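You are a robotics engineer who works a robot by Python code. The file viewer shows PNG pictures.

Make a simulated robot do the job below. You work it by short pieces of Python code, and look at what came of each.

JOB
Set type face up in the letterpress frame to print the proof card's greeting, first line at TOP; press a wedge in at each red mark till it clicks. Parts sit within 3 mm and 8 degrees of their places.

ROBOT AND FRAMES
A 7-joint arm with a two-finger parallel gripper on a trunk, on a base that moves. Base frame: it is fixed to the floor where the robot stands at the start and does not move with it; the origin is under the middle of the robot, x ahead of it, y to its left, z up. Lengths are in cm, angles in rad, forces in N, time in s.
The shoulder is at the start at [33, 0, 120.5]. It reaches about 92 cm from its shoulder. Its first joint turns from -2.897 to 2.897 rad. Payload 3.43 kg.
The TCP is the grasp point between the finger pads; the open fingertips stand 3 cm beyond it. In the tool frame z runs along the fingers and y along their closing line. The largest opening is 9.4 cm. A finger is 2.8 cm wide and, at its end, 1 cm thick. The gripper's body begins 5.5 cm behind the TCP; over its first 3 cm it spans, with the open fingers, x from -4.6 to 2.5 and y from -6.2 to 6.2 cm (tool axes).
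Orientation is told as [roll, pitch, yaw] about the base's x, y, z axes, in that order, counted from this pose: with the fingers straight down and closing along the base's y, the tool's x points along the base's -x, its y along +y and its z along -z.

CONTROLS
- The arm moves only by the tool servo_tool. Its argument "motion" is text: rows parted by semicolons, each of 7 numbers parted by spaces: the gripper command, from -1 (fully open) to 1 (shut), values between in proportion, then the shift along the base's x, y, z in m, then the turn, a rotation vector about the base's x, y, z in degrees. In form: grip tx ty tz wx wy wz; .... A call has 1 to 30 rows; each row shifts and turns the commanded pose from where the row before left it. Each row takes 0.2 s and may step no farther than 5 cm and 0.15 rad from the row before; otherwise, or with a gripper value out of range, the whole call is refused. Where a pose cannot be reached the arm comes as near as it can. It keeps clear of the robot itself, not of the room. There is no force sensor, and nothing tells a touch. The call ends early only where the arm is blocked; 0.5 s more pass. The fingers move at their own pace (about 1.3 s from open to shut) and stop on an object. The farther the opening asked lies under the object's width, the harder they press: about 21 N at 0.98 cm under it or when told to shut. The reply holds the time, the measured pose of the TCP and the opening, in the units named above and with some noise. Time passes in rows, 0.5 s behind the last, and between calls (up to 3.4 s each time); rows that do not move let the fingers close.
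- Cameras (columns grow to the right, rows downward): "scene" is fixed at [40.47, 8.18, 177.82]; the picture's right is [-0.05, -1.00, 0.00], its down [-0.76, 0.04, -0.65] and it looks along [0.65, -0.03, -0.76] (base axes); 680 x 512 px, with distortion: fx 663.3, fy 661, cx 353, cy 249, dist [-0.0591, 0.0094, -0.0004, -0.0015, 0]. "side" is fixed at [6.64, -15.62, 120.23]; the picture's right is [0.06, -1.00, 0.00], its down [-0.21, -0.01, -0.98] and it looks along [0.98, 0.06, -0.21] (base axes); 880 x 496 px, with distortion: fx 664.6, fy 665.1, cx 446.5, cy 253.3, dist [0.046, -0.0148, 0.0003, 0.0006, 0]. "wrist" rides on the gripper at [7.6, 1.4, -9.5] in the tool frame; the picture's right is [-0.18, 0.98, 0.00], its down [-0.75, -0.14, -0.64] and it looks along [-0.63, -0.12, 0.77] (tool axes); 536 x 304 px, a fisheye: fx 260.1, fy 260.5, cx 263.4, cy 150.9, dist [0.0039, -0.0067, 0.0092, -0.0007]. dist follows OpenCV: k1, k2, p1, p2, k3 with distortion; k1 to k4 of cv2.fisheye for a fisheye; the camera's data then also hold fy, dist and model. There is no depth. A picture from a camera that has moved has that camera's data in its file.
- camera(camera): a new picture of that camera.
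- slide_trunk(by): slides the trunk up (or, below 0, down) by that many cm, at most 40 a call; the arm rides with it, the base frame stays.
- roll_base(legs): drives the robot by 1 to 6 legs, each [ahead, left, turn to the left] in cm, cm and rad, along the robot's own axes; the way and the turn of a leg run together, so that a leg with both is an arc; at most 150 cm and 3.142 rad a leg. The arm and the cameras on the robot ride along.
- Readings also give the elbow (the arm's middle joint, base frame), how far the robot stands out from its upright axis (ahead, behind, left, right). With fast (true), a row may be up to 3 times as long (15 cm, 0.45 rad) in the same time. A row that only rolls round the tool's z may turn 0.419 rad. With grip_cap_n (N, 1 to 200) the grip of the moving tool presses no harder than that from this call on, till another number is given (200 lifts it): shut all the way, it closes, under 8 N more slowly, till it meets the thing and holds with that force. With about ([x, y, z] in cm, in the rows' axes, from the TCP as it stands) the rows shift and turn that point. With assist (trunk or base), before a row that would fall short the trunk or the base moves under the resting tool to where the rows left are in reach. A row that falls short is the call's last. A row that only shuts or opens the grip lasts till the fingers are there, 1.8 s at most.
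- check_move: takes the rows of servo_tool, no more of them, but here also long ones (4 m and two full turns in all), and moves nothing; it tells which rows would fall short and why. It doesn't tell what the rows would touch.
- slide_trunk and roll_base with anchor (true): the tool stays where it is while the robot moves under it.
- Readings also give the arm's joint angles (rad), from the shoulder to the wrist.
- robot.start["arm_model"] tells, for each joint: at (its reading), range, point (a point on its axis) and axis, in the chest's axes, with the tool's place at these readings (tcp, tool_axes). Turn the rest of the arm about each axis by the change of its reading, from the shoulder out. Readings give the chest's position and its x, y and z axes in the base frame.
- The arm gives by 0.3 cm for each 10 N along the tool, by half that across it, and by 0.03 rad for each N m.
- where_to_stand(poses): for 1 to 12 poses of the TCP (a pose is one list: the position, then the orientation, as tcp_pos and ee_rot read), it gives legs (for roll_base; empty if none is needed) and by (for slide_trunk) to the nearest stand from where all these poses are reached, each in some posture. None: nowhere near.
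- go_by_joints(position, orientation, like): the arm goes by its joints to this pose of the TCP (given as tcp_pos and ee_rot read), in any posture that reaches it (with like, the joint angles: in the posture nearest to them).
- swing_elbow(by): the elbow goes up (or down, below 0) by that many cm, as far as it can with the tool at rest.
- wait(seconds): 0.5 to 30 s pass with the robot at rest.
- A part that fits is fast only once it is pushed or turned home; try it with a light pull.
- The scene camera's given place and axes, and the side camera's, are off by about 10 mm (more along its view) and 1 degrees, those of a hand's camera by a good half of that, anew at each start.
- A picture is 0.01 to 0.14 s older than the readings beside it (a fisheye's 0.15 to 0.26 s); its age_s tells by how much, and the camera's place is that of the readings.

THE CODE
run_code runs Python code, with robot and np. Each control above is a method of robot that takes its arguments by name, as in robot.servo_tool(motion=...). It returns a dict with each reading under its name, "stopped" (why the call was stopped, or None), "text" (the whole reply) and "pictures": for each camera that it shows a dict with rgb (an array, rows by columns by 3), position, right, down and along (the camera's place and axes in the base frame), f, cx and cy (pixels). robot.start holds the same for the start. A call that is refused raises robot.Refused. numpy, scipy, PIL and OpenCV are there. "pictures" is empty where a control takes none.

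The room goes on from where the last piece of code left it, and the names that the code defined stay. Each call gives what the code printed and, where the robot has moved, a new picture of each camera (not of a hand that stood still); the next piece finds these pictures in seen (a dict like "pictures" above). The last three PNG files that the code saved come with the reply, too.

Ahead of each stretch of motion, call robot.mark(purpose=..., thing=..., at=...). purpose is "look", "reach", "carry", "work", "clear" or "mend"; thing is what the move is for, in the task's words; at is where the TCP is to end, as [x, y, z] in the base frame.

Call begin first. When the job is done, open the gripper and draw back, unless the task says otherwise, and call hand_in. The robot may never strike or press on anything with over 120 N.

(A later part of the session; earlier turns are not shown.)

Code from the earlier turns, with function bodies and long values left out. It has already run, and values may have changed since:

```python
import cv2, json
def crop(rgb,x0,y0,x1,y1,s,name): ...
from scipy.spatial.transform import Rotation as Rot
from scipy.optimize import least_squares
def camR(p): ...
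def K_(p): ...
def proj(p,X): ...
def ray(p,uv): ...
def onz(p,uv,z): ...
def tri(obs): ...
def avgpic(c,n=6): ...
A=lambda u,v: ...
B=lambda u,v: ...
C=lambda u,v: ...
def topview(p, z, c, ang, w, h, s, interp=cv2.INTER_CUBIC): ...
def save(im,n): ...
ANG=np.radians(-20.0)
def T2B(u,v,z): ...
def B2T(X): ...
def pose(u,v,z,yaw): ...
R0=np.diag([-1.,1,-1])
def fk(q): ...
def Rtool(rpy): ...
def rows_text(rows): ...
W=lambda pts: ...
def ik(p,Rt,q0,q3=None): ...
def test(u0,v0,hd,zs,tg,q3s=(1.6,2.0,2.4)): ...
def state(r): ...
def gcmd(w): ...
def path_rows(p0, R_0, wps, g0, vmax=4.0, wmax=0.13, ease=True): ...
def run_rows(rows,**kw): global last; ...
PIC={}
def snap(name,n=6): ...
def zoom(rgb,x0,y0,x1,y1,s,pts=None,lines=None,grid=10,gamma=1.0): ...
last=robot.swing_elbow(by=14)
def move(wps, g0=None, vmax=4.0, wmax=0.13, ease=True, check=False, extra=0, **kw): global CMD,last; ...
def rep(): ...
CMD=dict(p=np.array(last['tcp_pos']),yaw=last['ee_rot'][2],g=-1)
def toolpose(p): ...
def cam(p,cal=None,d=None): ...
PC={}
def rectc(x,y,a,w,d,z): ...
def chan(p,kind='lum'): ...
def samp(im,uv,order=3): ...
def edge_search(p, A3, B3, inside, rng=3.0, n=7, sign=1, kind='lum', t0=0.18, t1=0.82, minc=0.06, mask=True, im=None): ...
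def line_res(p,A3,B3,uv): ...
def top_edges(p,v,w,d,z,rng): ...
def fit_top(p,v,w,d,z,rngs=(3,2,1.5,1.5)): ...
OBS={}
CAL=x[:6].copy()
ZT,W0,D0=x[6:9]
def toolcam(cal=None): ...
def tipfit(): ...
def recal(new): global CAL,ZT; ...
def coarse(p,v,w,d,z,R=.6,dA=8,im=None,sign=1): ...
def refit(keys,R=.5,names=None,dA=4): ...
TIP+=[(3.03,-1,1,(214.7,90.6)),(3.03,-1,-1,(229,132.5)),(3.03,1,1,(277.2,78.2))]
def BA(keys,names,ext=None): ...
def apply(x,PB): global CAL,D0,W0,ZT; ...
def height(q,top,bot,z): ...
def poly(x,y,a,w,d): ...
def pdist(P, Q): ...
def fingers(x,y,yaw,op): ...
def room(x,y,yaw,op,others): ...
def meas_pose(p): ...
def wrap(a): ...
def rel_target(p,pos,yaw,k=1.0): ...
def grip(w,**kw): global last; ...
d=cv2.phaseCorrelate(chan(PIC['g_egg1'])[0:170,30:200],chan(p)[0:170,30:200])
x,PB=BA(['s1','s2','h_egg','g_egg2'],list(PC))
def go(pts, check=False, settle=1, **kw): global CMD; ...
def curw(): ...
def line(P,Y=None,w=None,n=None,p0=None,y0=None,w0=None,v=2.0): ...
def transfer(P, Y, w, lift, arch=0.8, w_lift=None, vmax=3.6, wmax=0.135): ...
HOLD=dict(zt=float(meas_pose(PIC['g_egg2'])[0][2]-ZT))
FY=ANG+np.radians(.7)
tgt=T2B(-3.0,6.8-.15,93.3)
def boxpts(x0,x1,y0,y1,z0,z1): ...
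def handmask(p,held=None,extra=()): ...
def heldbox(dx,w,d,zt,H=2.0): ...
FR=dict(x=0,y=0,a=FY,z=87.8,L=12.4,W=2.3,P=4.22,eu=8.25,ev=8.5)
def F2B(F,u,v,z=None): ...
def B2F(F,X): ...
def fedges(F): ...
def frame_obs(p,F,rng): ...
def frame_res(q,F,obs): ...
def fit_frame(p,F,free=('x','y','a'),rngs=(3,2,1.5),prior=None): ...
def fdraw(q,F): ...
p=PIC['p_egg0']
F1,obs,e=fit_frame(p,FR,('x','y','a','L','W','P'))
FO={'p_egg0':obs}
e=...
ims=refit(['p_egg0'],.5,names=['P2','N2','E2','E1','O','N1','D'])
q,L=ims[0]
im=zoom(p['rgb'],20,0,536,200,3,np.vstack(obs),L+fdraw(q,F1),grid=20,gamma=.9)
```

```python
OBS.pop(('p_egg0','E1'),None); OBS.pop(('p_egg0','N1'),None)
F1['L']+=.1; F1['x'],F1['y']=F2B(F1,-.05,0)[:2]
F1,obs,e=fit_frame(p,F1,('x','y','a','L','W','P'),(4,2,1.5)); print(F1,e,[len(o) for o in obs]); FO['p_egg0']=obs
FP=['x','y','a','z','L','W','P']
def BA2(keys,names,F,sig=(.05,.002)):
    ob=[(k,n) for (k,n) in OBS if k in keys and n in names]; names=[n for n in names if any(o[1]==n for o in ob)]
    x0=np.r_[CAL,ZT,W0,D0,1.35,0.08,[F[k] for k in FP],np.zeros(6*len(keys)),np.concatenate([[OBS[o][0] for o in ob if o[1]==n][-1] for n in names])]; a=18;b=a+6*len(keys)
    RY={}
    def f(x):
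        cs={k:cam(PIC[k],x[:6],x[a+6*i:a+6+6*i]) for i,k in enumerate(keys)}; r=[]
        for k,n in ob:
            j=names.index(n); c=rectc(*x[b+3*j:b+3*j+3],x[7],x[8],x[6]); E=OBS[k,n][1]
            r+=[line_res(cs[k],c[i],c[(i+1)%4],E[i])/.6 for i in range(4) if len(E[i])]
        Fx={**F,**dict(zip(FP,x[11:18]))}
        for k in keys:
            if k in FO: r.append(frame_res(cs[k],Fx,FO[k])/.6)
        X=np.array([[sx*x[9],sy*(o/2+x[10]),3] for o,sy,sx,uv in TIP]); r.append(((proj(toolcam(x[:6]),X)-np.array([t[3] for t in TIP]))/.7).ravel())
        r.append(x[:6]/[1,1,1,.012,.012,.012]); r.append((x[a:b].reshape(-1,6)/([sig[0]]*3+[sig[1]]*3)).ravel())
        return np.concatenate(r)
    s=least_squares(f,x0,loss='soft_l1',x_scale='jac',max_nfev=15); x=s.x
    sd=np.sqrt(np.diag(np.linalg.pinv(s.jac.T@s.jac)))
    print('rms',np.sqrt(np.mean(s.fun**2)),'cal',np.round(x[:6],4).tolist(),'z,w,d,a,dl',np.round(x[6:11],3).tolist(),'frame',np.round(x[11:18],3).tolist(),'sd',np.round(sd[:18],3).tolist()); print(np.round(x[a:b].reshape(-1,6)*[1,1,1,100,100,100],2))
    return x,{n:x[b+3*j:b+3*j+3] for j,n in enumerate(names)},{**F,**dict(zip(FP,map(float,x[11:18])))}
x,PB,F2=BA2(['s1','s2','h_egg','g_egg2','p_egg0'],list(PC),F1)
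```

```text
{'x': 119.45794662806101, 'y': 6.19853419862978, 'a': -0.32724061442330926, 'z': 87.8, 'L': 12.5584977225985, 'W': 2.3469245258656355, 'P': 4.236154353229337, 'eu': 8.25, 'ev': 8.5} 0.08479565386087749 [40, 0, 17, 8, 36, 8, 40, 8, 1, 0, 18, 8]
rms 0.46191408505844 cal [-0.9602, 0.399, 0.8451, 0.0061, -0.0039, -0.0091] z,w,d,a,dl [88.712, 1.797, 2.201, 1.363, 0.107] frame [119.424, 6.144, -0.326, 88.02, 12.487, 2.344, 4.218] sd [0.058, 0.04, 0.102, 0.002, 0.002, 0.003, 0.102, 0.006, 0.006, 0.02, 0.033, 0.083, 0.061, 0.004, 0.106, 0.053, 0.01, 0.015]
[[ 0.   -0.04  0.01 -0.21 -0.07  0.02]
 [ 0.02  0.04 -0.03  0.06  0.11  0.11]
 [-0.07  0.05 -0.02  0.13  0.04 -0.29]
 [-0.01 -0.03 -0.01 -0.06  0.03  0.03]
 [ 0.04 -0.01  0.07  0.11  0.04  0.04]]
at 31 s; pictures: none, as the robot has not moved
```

```python
apply(x,PB); FR=dict(F2); TIPA,TIPD=x[9],x[10]
def hand_edges(dx,dy,zt,w,d,H=2.0,rz=0.):
    # tool frame; +x is the camera side. w along tool x, d along tool y
    Rz=Rot.from_euler('z',rz).as_matrix(); P=lambda x,y,z:Rz@np.array([x,y,0])+[dx,dy,z]
    return {'nb':(P(w/2,-d/2,zt+H),P(w/2,d/2,zt+H),P(w/2,0,zt+H/2)),'nt':(P(w/2,-d/2,zt),P(w/2,d/2,zt),P(w/2,0,zt+H/2)),'ft':(P(-w/2,-d/2,zt),P(-w/2,d/2,zt),P(0,0,zt)),
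            'l':(P(w/2,-d/2,zt),P(w/2,-d/2,zt+H),P(w/2,0,zt+H/2)),'r':(P(w/2,d/2,zt),P(w/2,d/2,zt+H),P(w/2,0,zt+H/2))}
def yel(p):
    f=(p['rgb'].astype(float)/255); return (f[...,0]-.5*f[...,1]-.3*f[...,2])*2.5
def fit_hand(p,dx,zt,w,d,H=2.0,verbose=True):
    tc=toolcam(); tc['rgb']=p['rgb']; out={}
    for it,rng in enumerate((4,2)):
        E=hand_edges(dx,0,zt,w,d,H); ob={}
        ob['nb']=edge_search(tc,*E['nb'],rng,9,1,t0=.15,t1=.8,minc=.02,mask=False,im=yel(p))
        ob['nt']=edge_search(tc,*E['nt'],2 if it else 3,9,0,t0=.15,t1=.75,minc=.02,mask=False,im=chan(p)**.6)
        ob['ft']=edge_search(tc,*E['ft'],rng,7,1,t0=.15,t1=.55,minc=.02,mask=False,im=yel(p))
        for k in ob:
            if len(ob[k])>=3:
                s=least_squares(lambda x:line_res(tc,*hand_edges(x[0],0,zt,w,d,H)[k][:2],ob[k]),[dx],loss='soft_l1',f_scale=.3); out[k]=round(float(s.x[0]),3)
        dx=float(np.median(list(out.values())))
    if verbose: print('hand',out)
    return dx,out,ob
zt=float(meas_pose(PIC['g_egg2'])[0][2]-ZT); print(zt)
dx,out,ob=fit_hand(p,-.15,zt,2.2,1.8)
tc=toolcam(); E=hand_edges(dx,0,zt,2.2,1.8)
Fn,obs,e=fit_frame(p,FR); print({k:round(Fn[k]-FR[k],3) for k in 'xya'},e)
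t,R=toolpose(p); c=t+R@[dx,0,zt+2]; print('egg bottom in frame',B2F(Fn,c),c[2]-Fn['z'],'want',-Fn['L']/2+.9,Fn['P'],'yaw',np.degrees(meas_pose(p)[1][2]-Fn['a']))
save(zoom(p['rgb'],200,55,310,155,11,np.vstack(list(ob.values())),[proj(tc,np.array(v[:2])) for v in E.values()]+fdraw(cam(p),Fn),gamma=.7),'a.png'); _=robot.camera(camera='wrist')
```

```text
1.9448569811032144
hand {'nb': -0.125, 'nt': -0.228, 'ft': -0.205}
{'x': -0.078, 'y': 0.002, 'a': -0.0} 0.18153486074571953
egg bottom in frame [-4.56  4.2 ] 1.260510088894165 want -5.343252794609531 4.217707493247284 yaw 89.39551337515611
at 31 s; pictures: a.png
```

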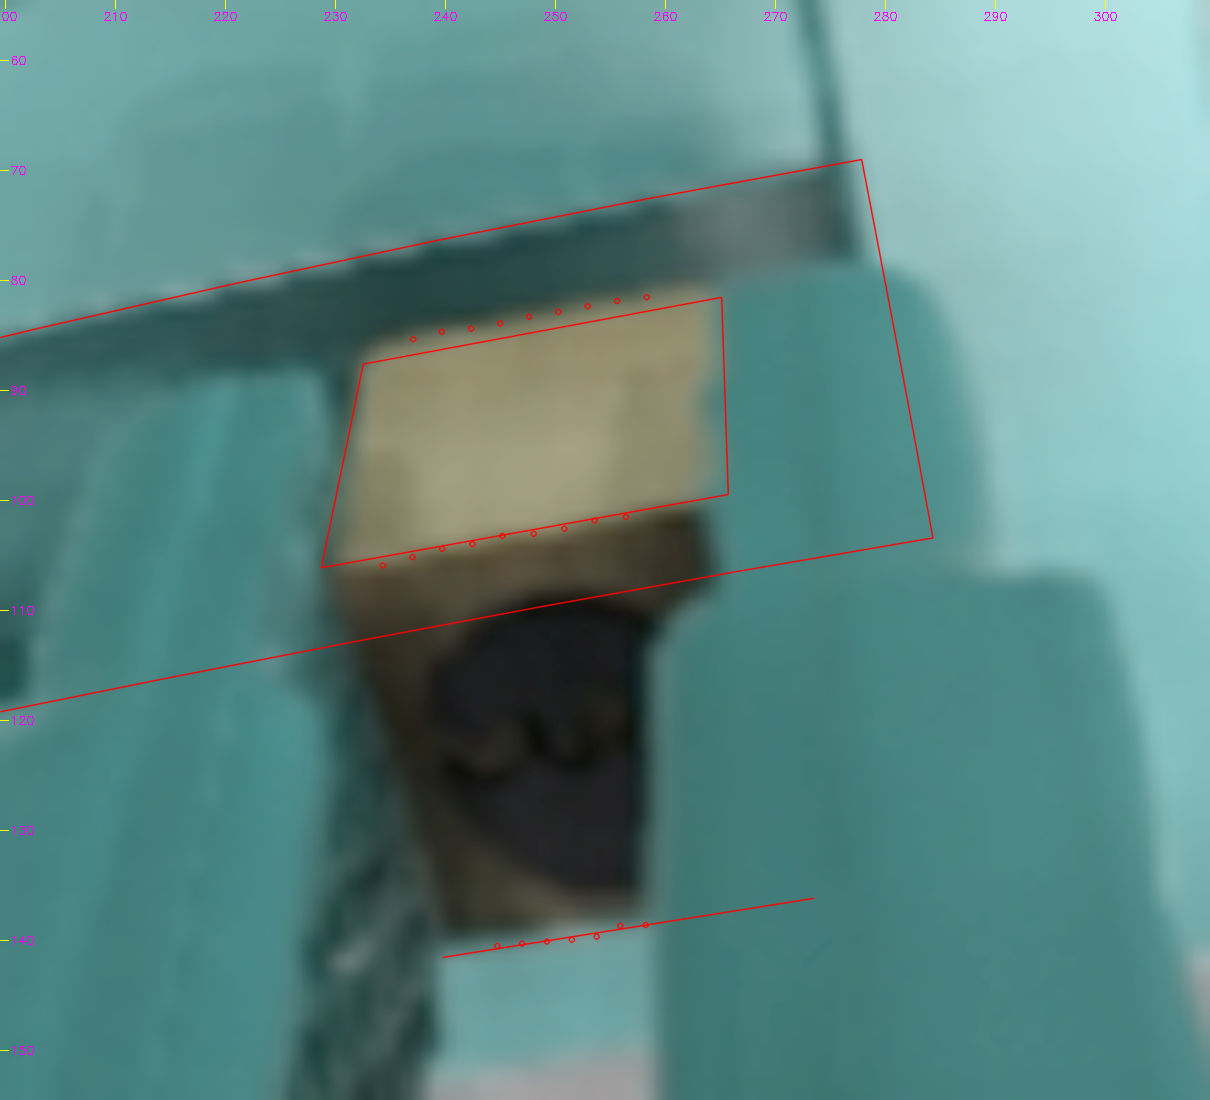

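```python
def locate(p,F=None,rngs=(3,2,1.5),sz=.07,st=.002):
    F=F or FR; d=np.zeros(6); t0,R_=toolpose(p); p['tp']=(t0,R_); base=p['tp']
    for rng in rngs:
        p['tp']=(base[0]+d[:3],Rot.from_rotvec(d[3:]).as_matrix()@base[1]); obs=frame_obs(p,F,rng); p['tp']=base
        f=lambda x:np.r_[frame_res(cam(p,None,x),F,obs)/.5,x/[.3,.3,sz,st,st,.01]]
        s=least_squares(f,d,loss='cauchy',f_scale=.8,x_scale=[1,1,1,.05,.05,.05]); d=s.x
    p['d']=d; p['fobs']=obs; p['loc']=(base[0]+d[:3],Rot.from_rotvec(d[3:]).as_matrix()@base[1])
    print('locate d',np.round(d*[1,1,1,100,100,100],3).tolist(),'med px %.2f'%(np.median(np.abs(s.fun))*.5),'n',sum(map(len,obs)))
    return p['loc']
t,R=locate(p); c=t+R@[-.215,0,zt+2.15]; print(B2F(FR,c),c[2]-FR['z'],np.degrees(Rot.from_matrix(R@R0.T).as_euler('xyz')-[0,0,FR['a']]))
def boxlines(q,v,w,d,z,H):
    a=rectc(*v,w,d,z);b=rectc(*v,w,d,z-H); return [proj(q,a[[0,1,2,3,0]]),proj(q,b[[0,1,2,3,0]])]+[proj(q,np.array([a[i],b[i]])) for i in range(4)]
q=cam(p,None,p['d']); L=[]
for n in('P2','N2'):
    vv,_,_=fit_top(q,PC[n],W0,D0,ZT); L+=boxlines(q,vv,W0,D0,ZT,2.2)
a=zoom(p['rgb'],360,0,440,115,8,None,L,gamma=.7)
q=cam(PIC['g_egg2']); L=[]
for n in('Y2','A'):
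    vv,_,_=fit_top(q,PC[n],W0,D0,ZT); L+=boxlines(q,vv,W0,D0,ZT,2.2)
b=zoom(q['rgb'],70,55,200,170,8,None,L,gamma=.7)
save(np.hstack([a,b]),'a.png'); _=robot.camera(camera='wrist')
```

```text
locate d [0.024, -0.003, 0.05, -0.041, -0.087, 0.057] med px 0.11 n 184
[-4.61  4.19] 1.161005093120636 [-0.28 -0.15 89.41]
at 31 s; pictures: a.png
```

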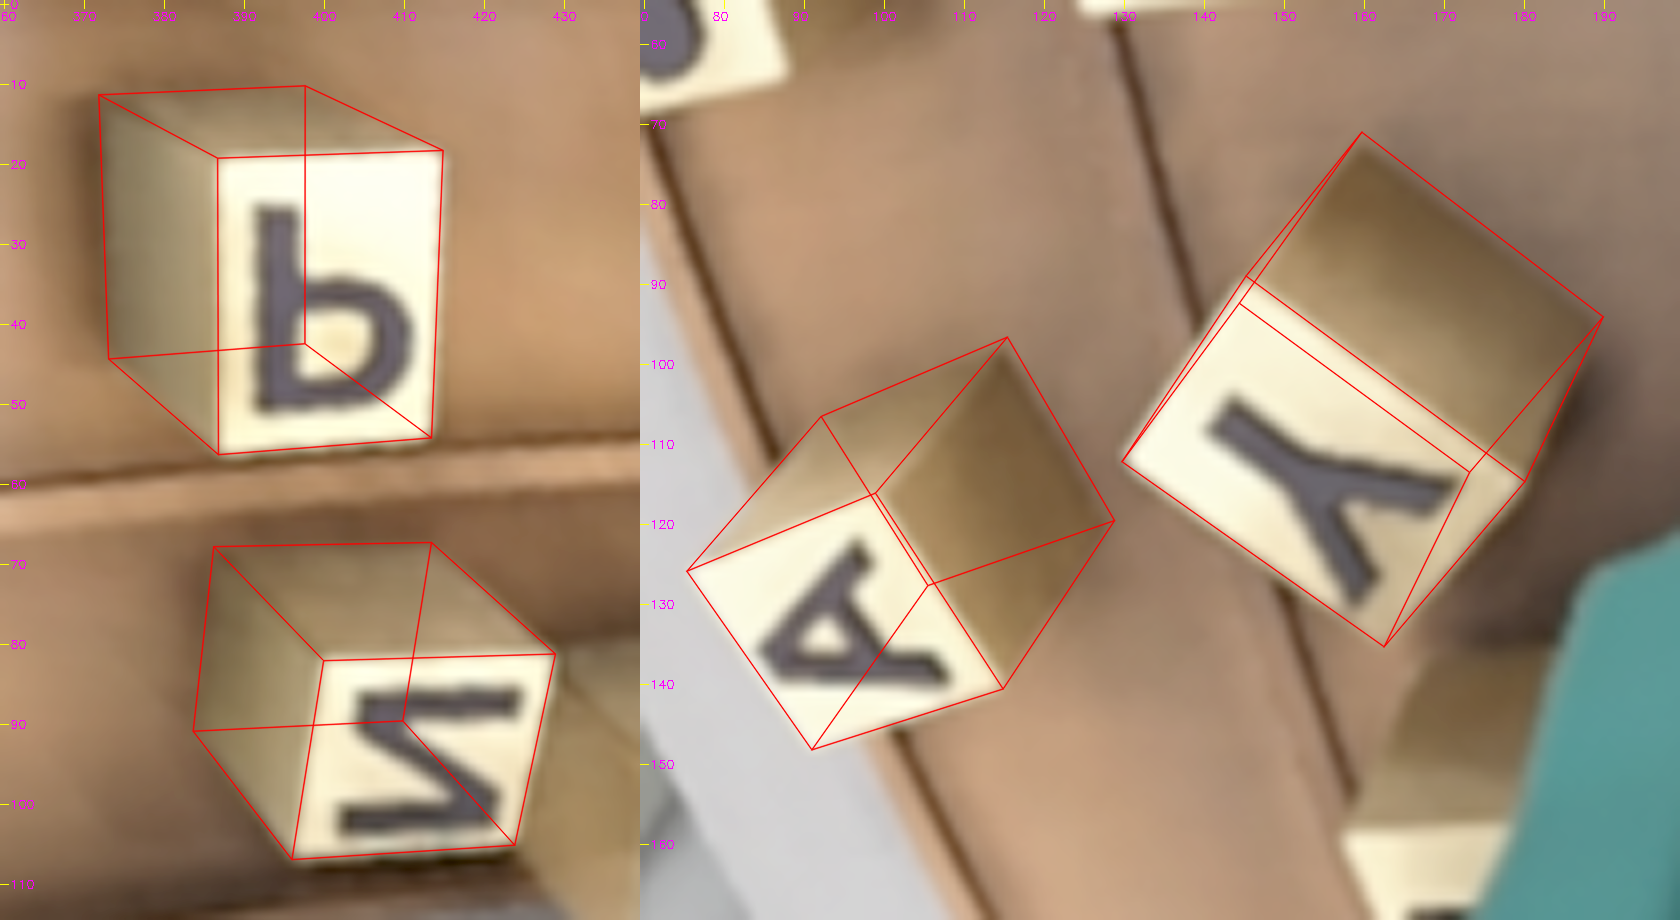

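```python
HP=2.1; DEP=.7
def piece_state(p,dx,zt,dy=0.):
    t,R=p['loc']; c=t+R@[dx,dy,zt+HP]; uv=B2F(FR,c); yaw=wrap(Rot.from_matrix(R@R0.T).as_euler('xyz')[2]-FR['a'])
    return np.array([uv[0],uv[1],c[2]-FR['z']]),yaw
def fvec(du,dv,dz=0.): c,s=np.cos(FR['a']),np.sin(FR['a']); return np.array([du*c-dv*s,du*s+dv*c,dz])
dx=-.19
s_,yw=piece_state(p,dx,zt); print(s_,np.degrees(yw))
want=np.array([-FR['L']/2+.9+.2,FR['P'],.25])
go(line(CMD['p']+fvec(*(want-s_)),CMD['yaw']+wrap(np.pi/2-yw),n=2),settle=2); rep()
p=snap('p_egg1',6); p['mask']=handmask(p,heldbox(dx,2.2,1.8,zt)); locate(p); fit_hand(p,dx,zt,2.2,1.8,HP)
s_,yw=piece_state(p,dx,zt); print(s_,want,np.degrees(yw))
q=cam(p,None,p['d']); E=hand_edges(dx,0,zt,2.2,1.8,HP)
save(zoom(p['rgb'],170,50,320,155,9,None,[proj(tc,np.array(v[:2])) for v in E.values()]+fdraw(q,FR),gamma=.7),'a.png')
```

```text
[-4.61  4.17  1.21] 89.40835804678825
t 31.5 tcp [115.89, 11.57, 92.5] err [0.13 0.08 0.16] rot [-0.003, -0.002, 1.243] yawerr -0.001 open 1.69 q [-1.396, 1.262, 1.637, 1.592, -1.26, -1.51, -1.372] elbow [83.33, 18.73, 115.92] chest [76.76, -16.21, 127.41] None
locate d [0.008, 0.026, 0.031, -0.117, -0.15, 0.075] med px 0.14 n 190
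hand {'nb': -0.171, 'nt': -0.234, 'ft': -0.207}
[-5.13  4.28  0.41] [-5.14  4.22  0.25] 89.95120369013308
at 32 s; pictures: scene, wrist, side, a.png
```

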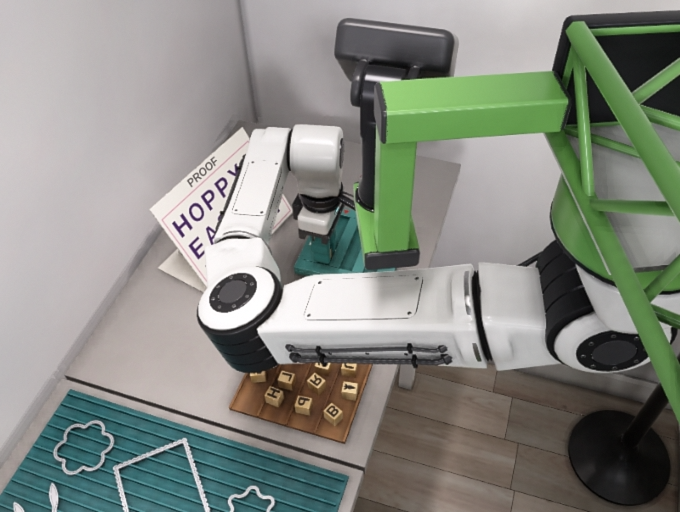

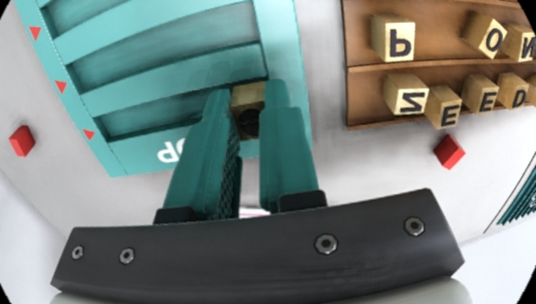

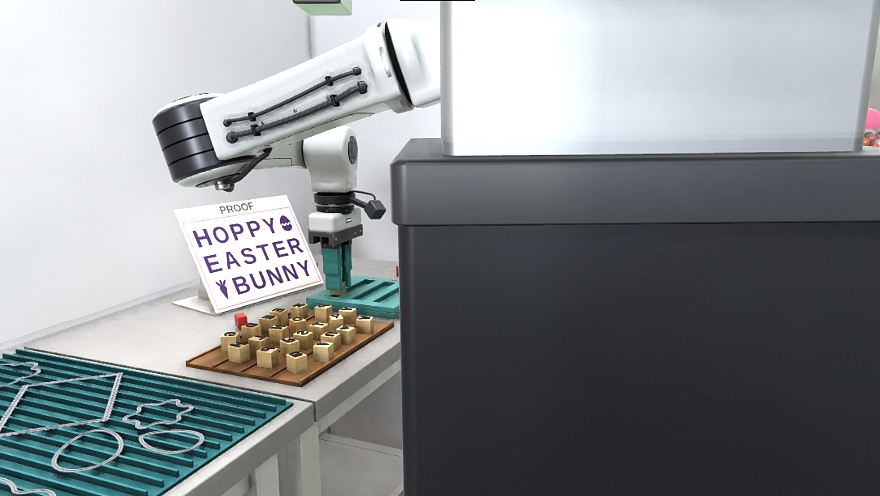

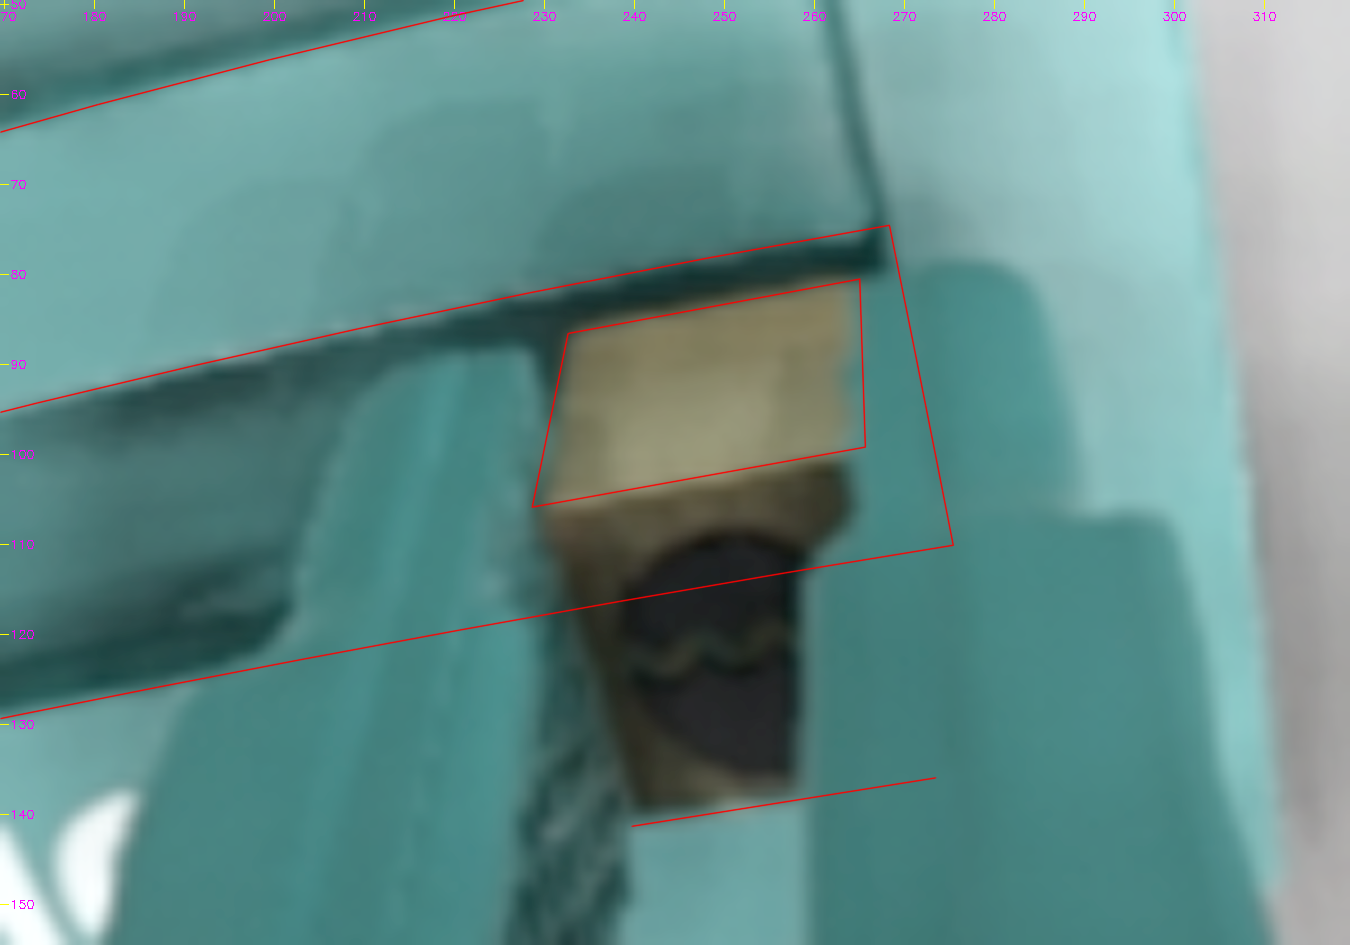

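```python
def look(name,dx,w,d,zt,extra=(),n=6):
    p=snap(name,n); p['mask']=handmask(p,heldbox(dx,w,d,zt,HP),extra); locate(p); _,o,_=fit_hand(p,dx,zt,w,d,HP)
    s_,yw=piece_state(p,dx,zt); print('piece',np.round(s_,3).tolist(),'yaw %.2f'%np.degrees(yw)); return p,s_,yw
def showhand(p,dx,w,d,zt,name='a.png',L=(),box=(170,30,330,150),s=8):
    q=cam(p,None,p['d']); E=hand_edges(dx,0,zt,w,d,HP); tc=toolcam()
    save(zoom(p['rgb'],*box,s,None,[proj(tc,np.array(v[:2])) for v in E.values()]+fdraw(q,FR)+list(L),gamma=.7),name)
c0=CMD['p'].copy()
go([(c0+fvec(0,-.07,-.25),CMD['yaw'],1.0),(c0+fvec(0,-.07,-.5),CMD['yaw'],1.0),(c0+fvec(0,-.07,-.8),CMD['yaw'],1.0)],settle=2); rep()
p,s_,yw=look('p_egg2',dx,2.2,1.8,zt); showhand(p,dx,2.2,1.8,zt)
```

```text
t 32.6 tcp [115.79, 11.45, 91.62] err [0.05 0.02 0.08] rot [-0.005, -0.004, 1.243] yawerr -0.001 open 1.69 q [-1.401, 1.248, 1.648, 1.59, -1.243, -1.499, -1.37] elbow [83.52, 18.66, 115.41] chest [76.76, -16.21, 127.41] None
locate d [0.019, 0.059, 0.043, 0.009, -0.045, -0.034] med px 0.13 n 186
hand {'nb': -0.376, 'nt': -0.243, 'ft': -0.204}
piece [-5.254, 4.187, -0.485] yaw 89.82
at 33 s; pictures: scene, wrist, side, a.png
```

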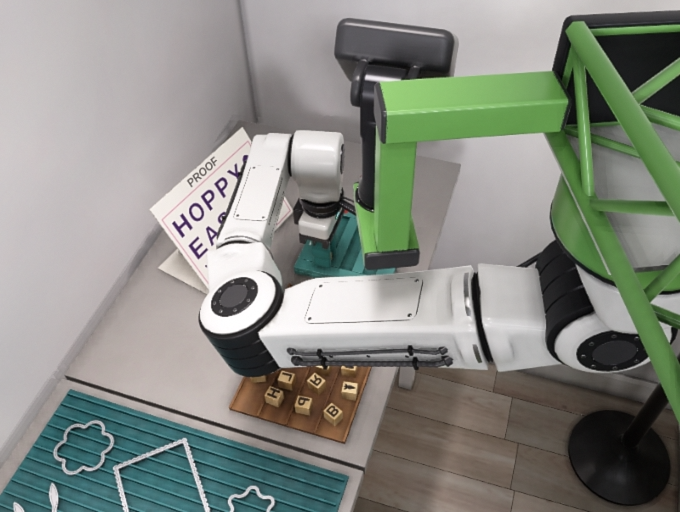

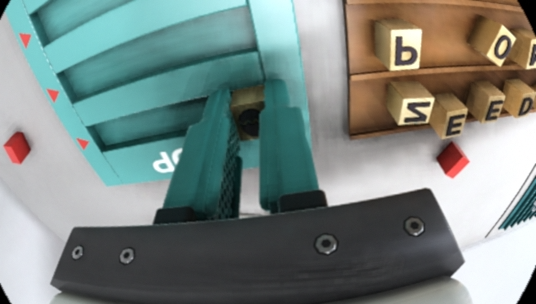

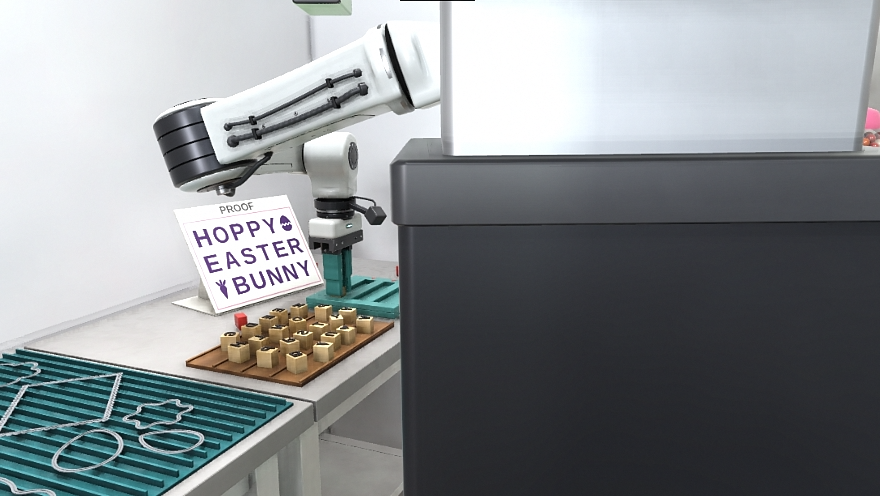

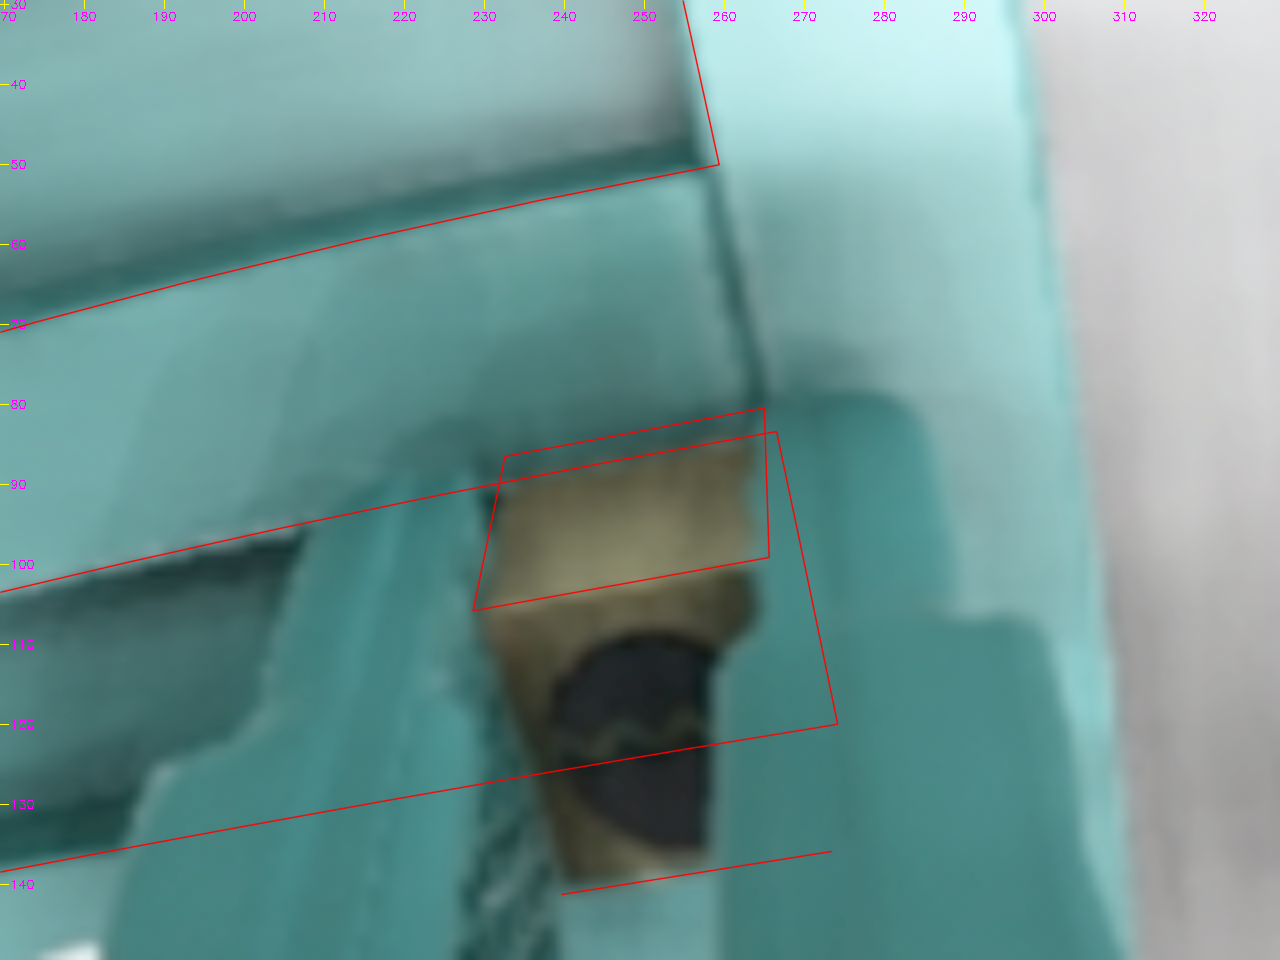

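```python
def dirv(a): return np.array([np.cos(a),np.sin(a),0])
def near(a,ref): return ref+wrap(a-ref)
def grasp_pose(n,off=.65,lat=0.,turn=0.,depth=.95,ref=None):
    v=PC[n]; yaw=near(v[2]+turn,FY if ref is None else ref); return np.array([v[0],v[1],ZT+3-depth])+off*dirv(yaw)+lat*dirv(yaw+np.pi/2),yaw
fl=lambda X:[float(round(a,2)) for a in X]
c0=CMD['p'].copy()
go([(c0+fvec(-.08,0,-.27),CMD['yaw'],1.0)],settle=0); rep()
robot.mark(purpose='clear',thing='egg type',at=fl(CMD['p']))
grip(2.6); rep(); p=snap('r_egg',3)
G,Y=grasp_pose('Y1')
robot.mark(purpose='reach',thing='Y type',at=fl(G))
pts=transfer(G+[0,0,2.6],Y,3.0,2.2)
go(pts,check=True,settle=2); rep(); p=snap('h_Y1',6)
ims=refit(['h_Y1'],.4); q,L=ims[0]
for (k,n),(v,E) in OBS.items():
    if k=='h_Y1': print(n,v-PC[n])
save(zoom(q['rgb'],90,0,420,200,4,None,L+fdraw(q,FR),grid=20,gamma=.8),'a.png')
save(zoom(PIC['r_egg']['rgb'],170,30,330,150,6,gamma=.7),'b.png')
```

```text
t 33.1 tcp [115.71, 11.59, 91.28] err [0.05 0.14 0.01] rot [-0.007, -0.003, 1.244] yawerr -0.000 open 1.69 q [-1.403, 1.243, 1.649, 1.587, -1.239, -1.494, -1.367] elbow [83.4, 18.25, 115.32] chest [76.77, -16.21, 127.41] None
t 33.9 tcp [115.64, 11.57, 91.16] err [-0.02  0.12 -0.11] rot [0.001, 0.001, 1.242] yawerr -0.002 open 2.58 q [-1.4, 1.244, 1.651, 1.581, -1.241, -1.501, -1.365] elbow [83.4, 18.27, 115.31] chest [76.75, -16.21, 127.41] None
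t 37.9 tcp [106.27, 7.73, 93.39] err [-0.09  0.03  0.03] rot [-0.002, 0.0, -0.305] yawerr 0.000 open 2.99 q [-1.593, 1.405, 1.822, 1.953, -1.321, -1.401, -0.01] elbow [76.3, 20.61, 120.08] chest [76.78, -16.17, 127.18] None
h_Y1 ['N2', 'P2', 'Y2', 'Y1', 'A']
N2 [-0.01 -0.02  0.01]
P2 [-0.01 -0.04  0.01]
Y2 [-0.02 -0.03 -0.  ]
Y1 [-0.03 -0.04  0.01]
A [-0.04 -0.05 -0.  ]
at 38 s; pictures: scene, wrist, side, a.png, b.png
```

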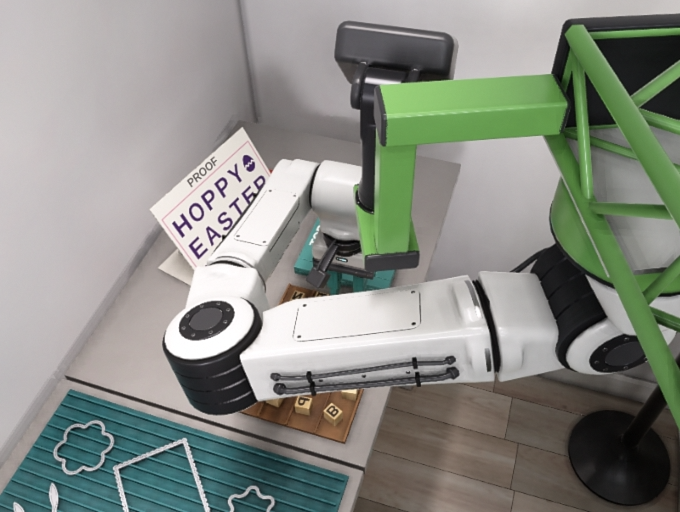

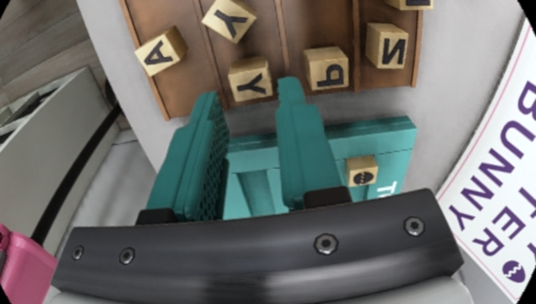

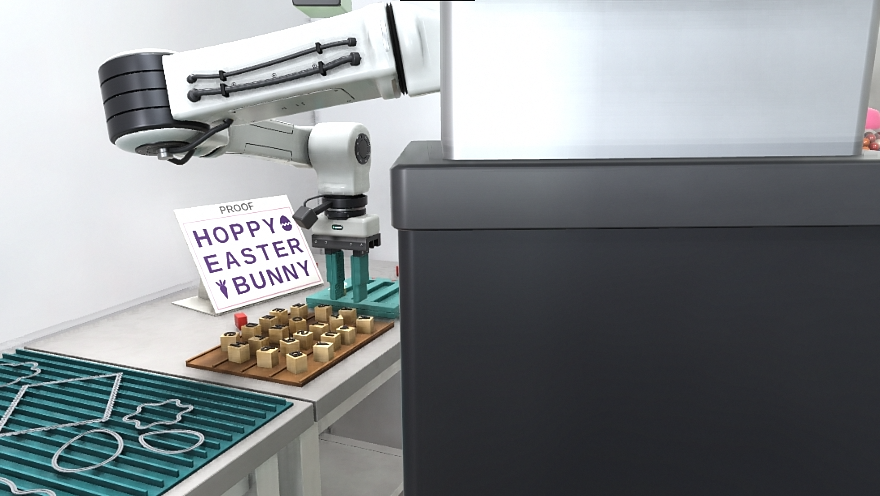

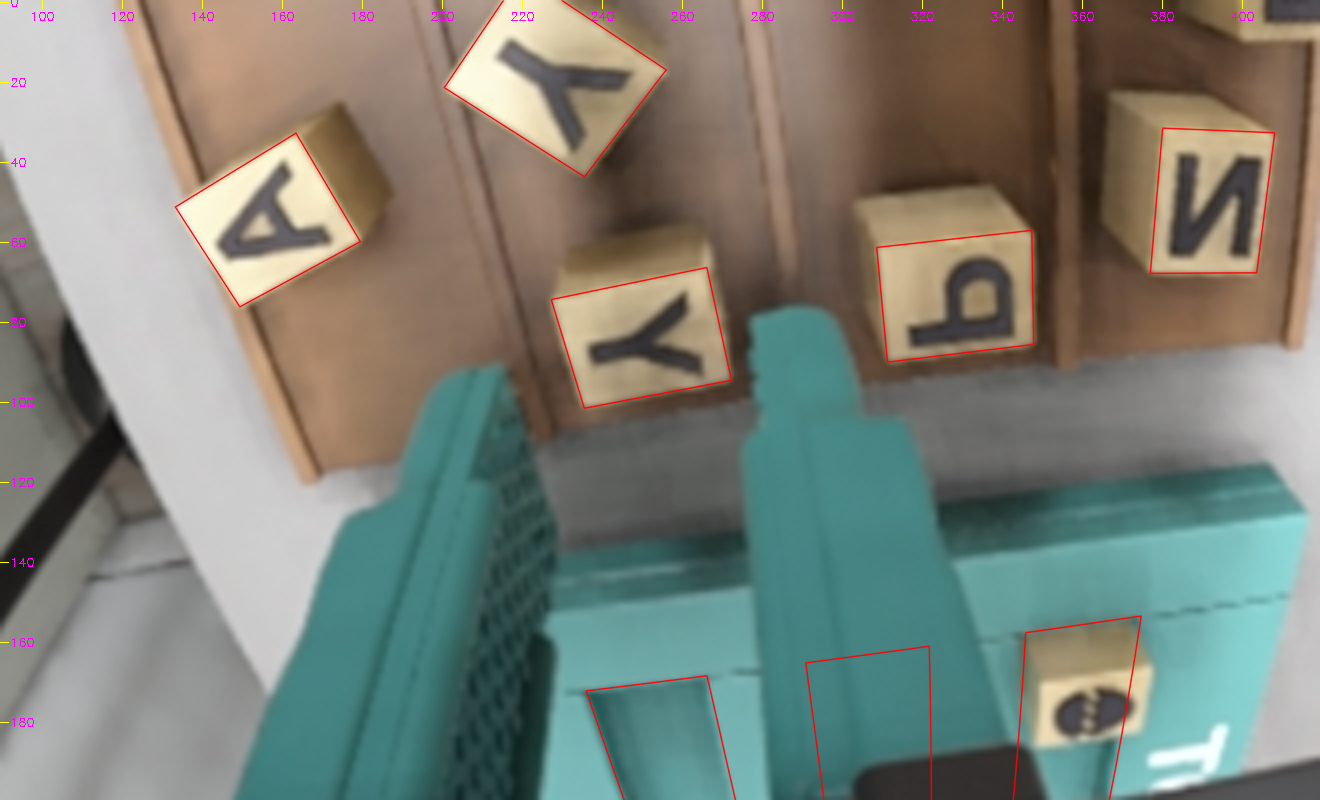

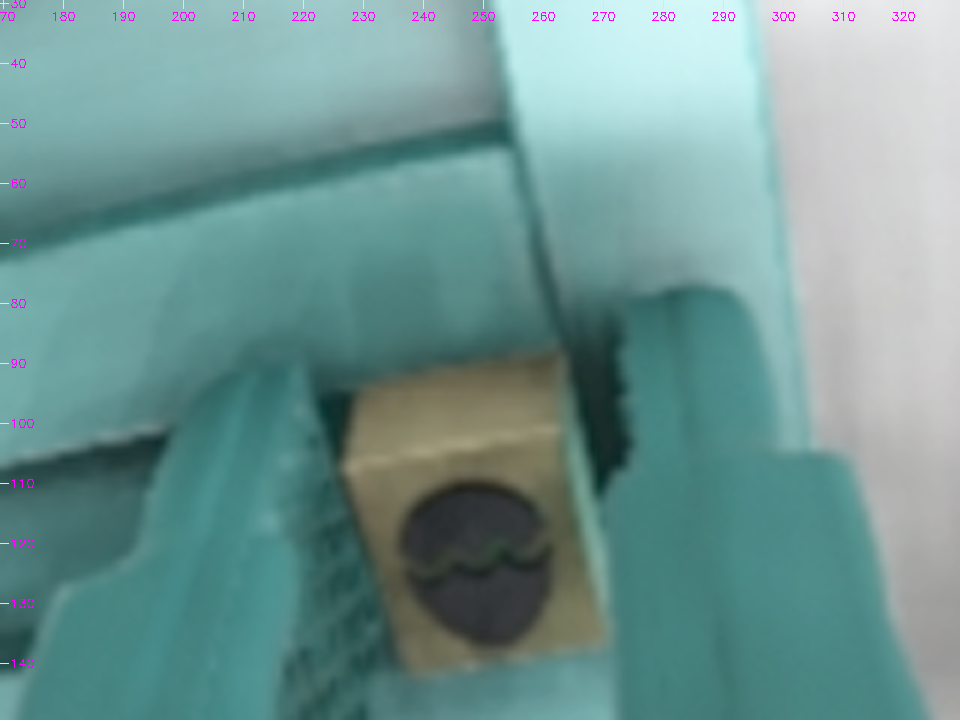

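```python
# seat height of the egg, from two views
pr=PIC['r_egg']; pr['mask']=handmask(pr,heldbox(-.2,2.2,2.0,1.9)); locate(pr)
ph=PIC['h_Y1']; ph['mask']=handmask(ph)
for z in(89.25,89.4,89.55):
    out=[]
    for pp,d_ in((pr,pr['d']),(ph,None)):
        q=cam(pp,None,d_); q['ch_teal']=np.zeros((304,536)); v0=np.r_[F2B(FR,-5.29,FR['P'])[:2],FR['a']]
        v,E,e=fit_top(q,v0,1.8,2.2,z,(2,1.5)); out.append((np.round(B2F(FR,v[:2]),2).tolist(),round(e,2)) if v is not None else None)
    print(z,out)
SET={}  # name: (u,v)
SET['egg']=(-5.29,FR['P'])
ZS=FR['z']-DEP+HP
def setboxes(): return [np.vstack([F2B(FR,[u-1,u+1,u+1,u-1],[v-1.2,v-1.2,v+1.2,v+1.2],z) for z in(FR['z'],ZS+.2)]) for u,v in SET.values()]
def setlines(p):
    q=cam(p,None,p.get('d')); return [proj(q,rectc(*F2B(FR,u,v)[:2],FR['a'],1.8,2.2,ZS)[[0,1,2,3,0]]) for u,v in SET.values()]
def close_on(n,width=2.2):
    global HD
    grip(width-.85); p=snap('g_'+n,6)
    t,R=toolpose(p); zt=float(t[2]-ZT); dx0=float((R.T@(np.r_[PC[n][:2],ZT]-t))[0])
    dx,o,_=fit_hand(p,dx0,zt,1.8,2.2,HP); HD=dict(n=n,dx=dx0,zt=zt,o=o); GONE.add(n)
    print('grasp',n,'open',last['opening'],'dx0 %.3f zt %.3f'%(dx0,zt),'tilt',last['ee_rot'][:2],'err',np.array(last['tcp_pos'])-CMD['p'])
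GONE={'egg'}
def place_pose(u,v,h):
    return F2B(FR,u,v,FR['z']+h+HP+HD['zt'])+HD['dx']*dirv(FR['a'])
def carry(u,v,gap=.3,h=.4,lift=2.7):
    P=place_pose(u+gap,v,h); Y=near(FR['a'],FY)
    robot.mark(purpose='carry',thing=NAME[HD['n']]+' type',at=fl(place_pose(u,v,-DEP)))
    top=P+[0,0,2.1-h]
    pts=transfer(top,Y,curw(),lift,arch=.9)+line(P,Y,p0=top,y0=Y,n=2)
    go(pts,check=True,settle=2); rep()
NAME={n:n.rstrip('12') for n in PC}; NAME['car']='carrot'
G,Y=grasp_pose('Y1'); v=OBS['h_Y1','Y1'][0]; G[:2]+=v[:2]-PC['Y1'][:2]
P,Y=rel_target(ph,G,Y,.5)
go(line(P,Y,n=2),settle=0); close_on('Y1')
U0=-5.29
carry(U0+1.8,FR['P'])
p,s_,yw=look('p_Y1',HD['dx'],1.8,2.2,HD['zt'],setboxes()); showhand(p,HD['dx'],1.8,2.2,HD['zt'],L=setlines(p),box=(130,10,370,210),s=6)
```

```text
locate d [0.046, 0.019, 0.127, 0.046, -0.019, -0.029] med px 0.13 n 185
89.25 [None, ([-5.2, 4.15], np.float64(0.29))]
89.4 [None, ([-5.37, 4.09], np.float64(0.32))]
89.55 [None, ([-5.53, 4.04], np.float64(0.37))]
hand {'nb': 0.602, 'nt': 0.631, 'ft': 0.595}
grasp Y1 open 2.12 dx0 0.651 zt 2.058 tilt [-0.002, -0.002] err [-0.05 -0.05  0.01]
t 42.2 tcp [118.35, 10.79, 92.69] err [-0.02 -0.16  0.11] rot [0.0, -0.004, -0.323] yawerr 0.003 open 2.12 q [-1.304, 1.367, 1.731, 1.515, -1.374, -1.4, 0.164] elbow [86.91, 18.54, 118.87] chest [76.83, -16.09, 127.65] None
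locate d [0.08, 0.156, 0.063, 0.003, 0.001, -0.032] med px 0.10 n 109
hand {'nt': 0.631, 'ft': 0.617}
piece [-3.165, 4.309, 0.483] yaw 0.20
at 42 s; pictures: scene, wrist, side, a.png
```

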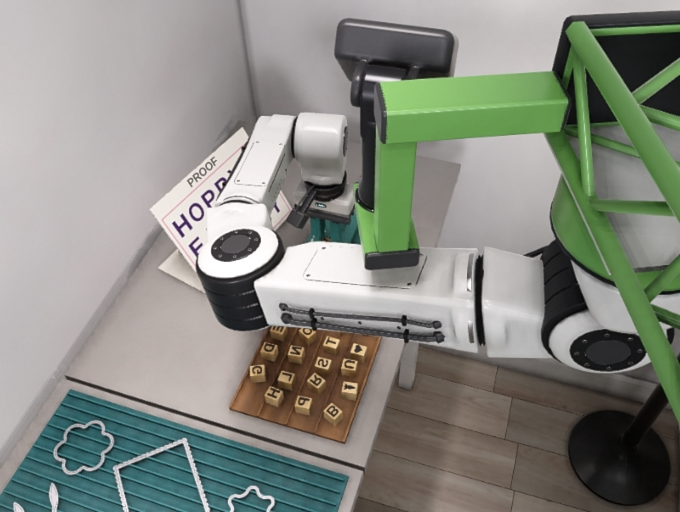

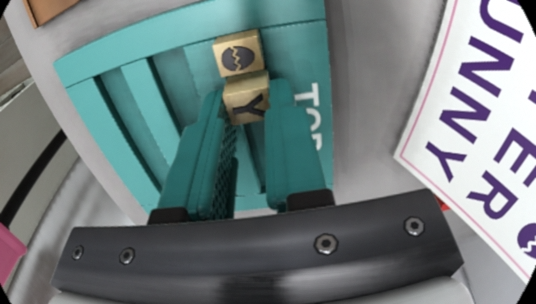

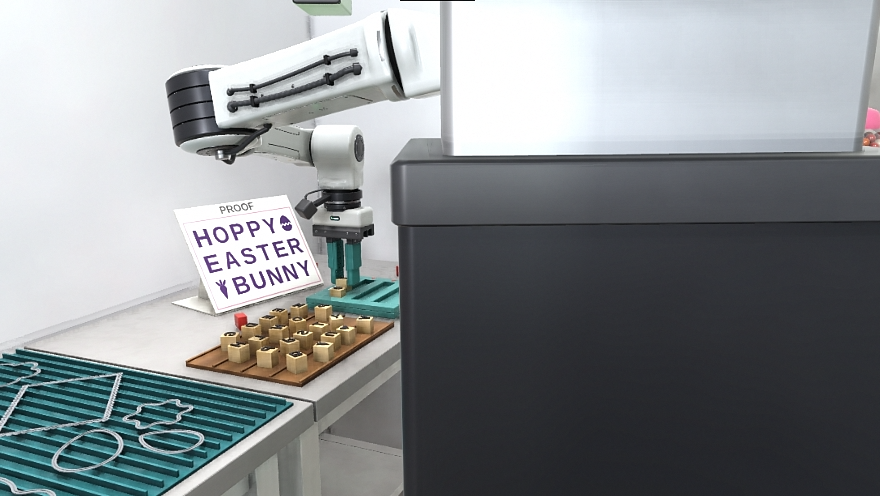

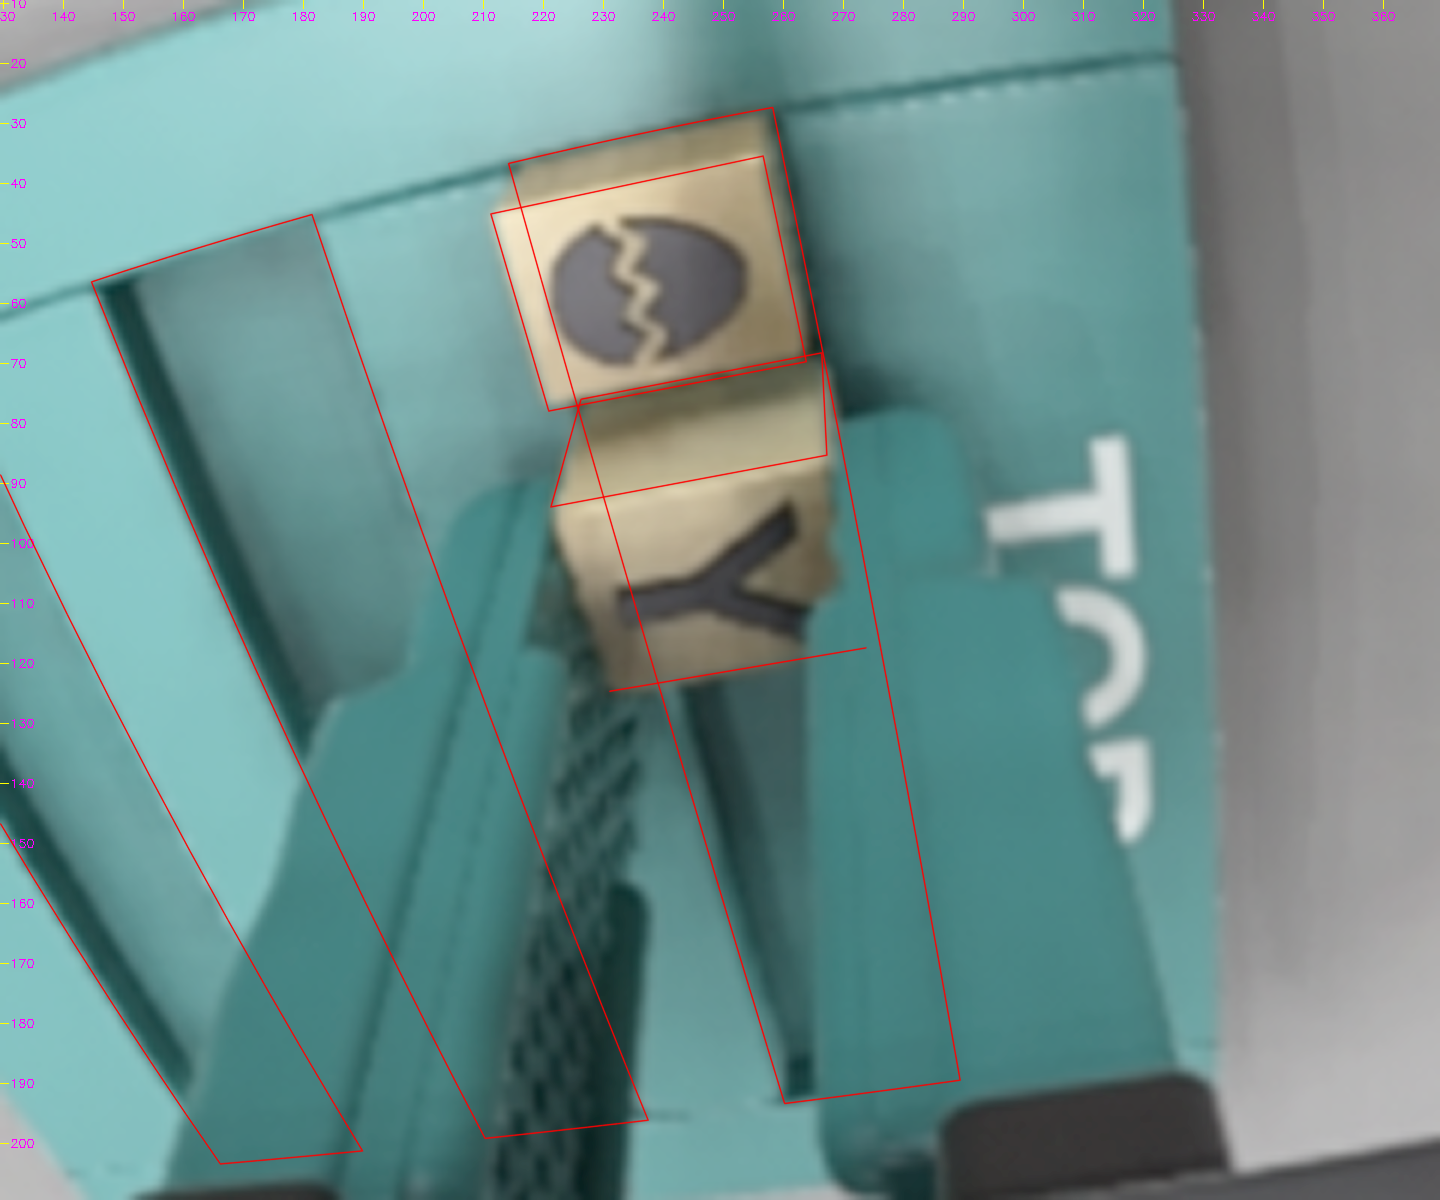

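```python
def enter(s_,yw,u,v,gap=.17,depth=.38):
    c0=CMD['p'].copy(); Y=CMD['yaw']-yw; w=curw(); du=u+gap-s_[0]; dv=v-s_[1]; dz=-depth-s_[2]
    go([(c0+fvec(du,dv,min(0,.22-s_[2])),Y,w),(c0+fvec(du,dv,dz*.65),Y,w),(c0+fvec(du,dv,dz),Y,w)],settle=1); rep()
    p,s2,y2=look('e_'+HD['n'],HD['dx'],1.8,2.2,HD['zt'],setboxes(),4); return p,s2,y2
HD['dx']=.63
p,s_,yw=enter(s_,yw,U0+1.8,FR['P'])
showhand(p,HD['dx'],1.8,2.2,HD['zt'],L=setlines(p),box=(160,20,340,160),s=7)
```

```text
t 43.2 tcp [118.2, 10.91, 91.81] err [ 0.01 -0.01  0.09] rot [-0.003, -0.002, -0.333] yawerr -0.004 open 2.12 q [-1.309, 1.354, 1.742, 1.511, -1.363, -1.391, 0.178] elbow [86.51, 18.74, 118.84] chest [76.83, -16.09, 127.65] None
locate d [0.132, -0.014, -0.442, -3.068, 2.266, -1.152] med px 0.12 n 107
hand {'nb': 0.581, 'nt': 0.619, 'ft': 0.616}
piece [-3.256, 3.993, -0.917] yaw -0.99
at 43 s; pictures: scene, wrist, side, a.png
```

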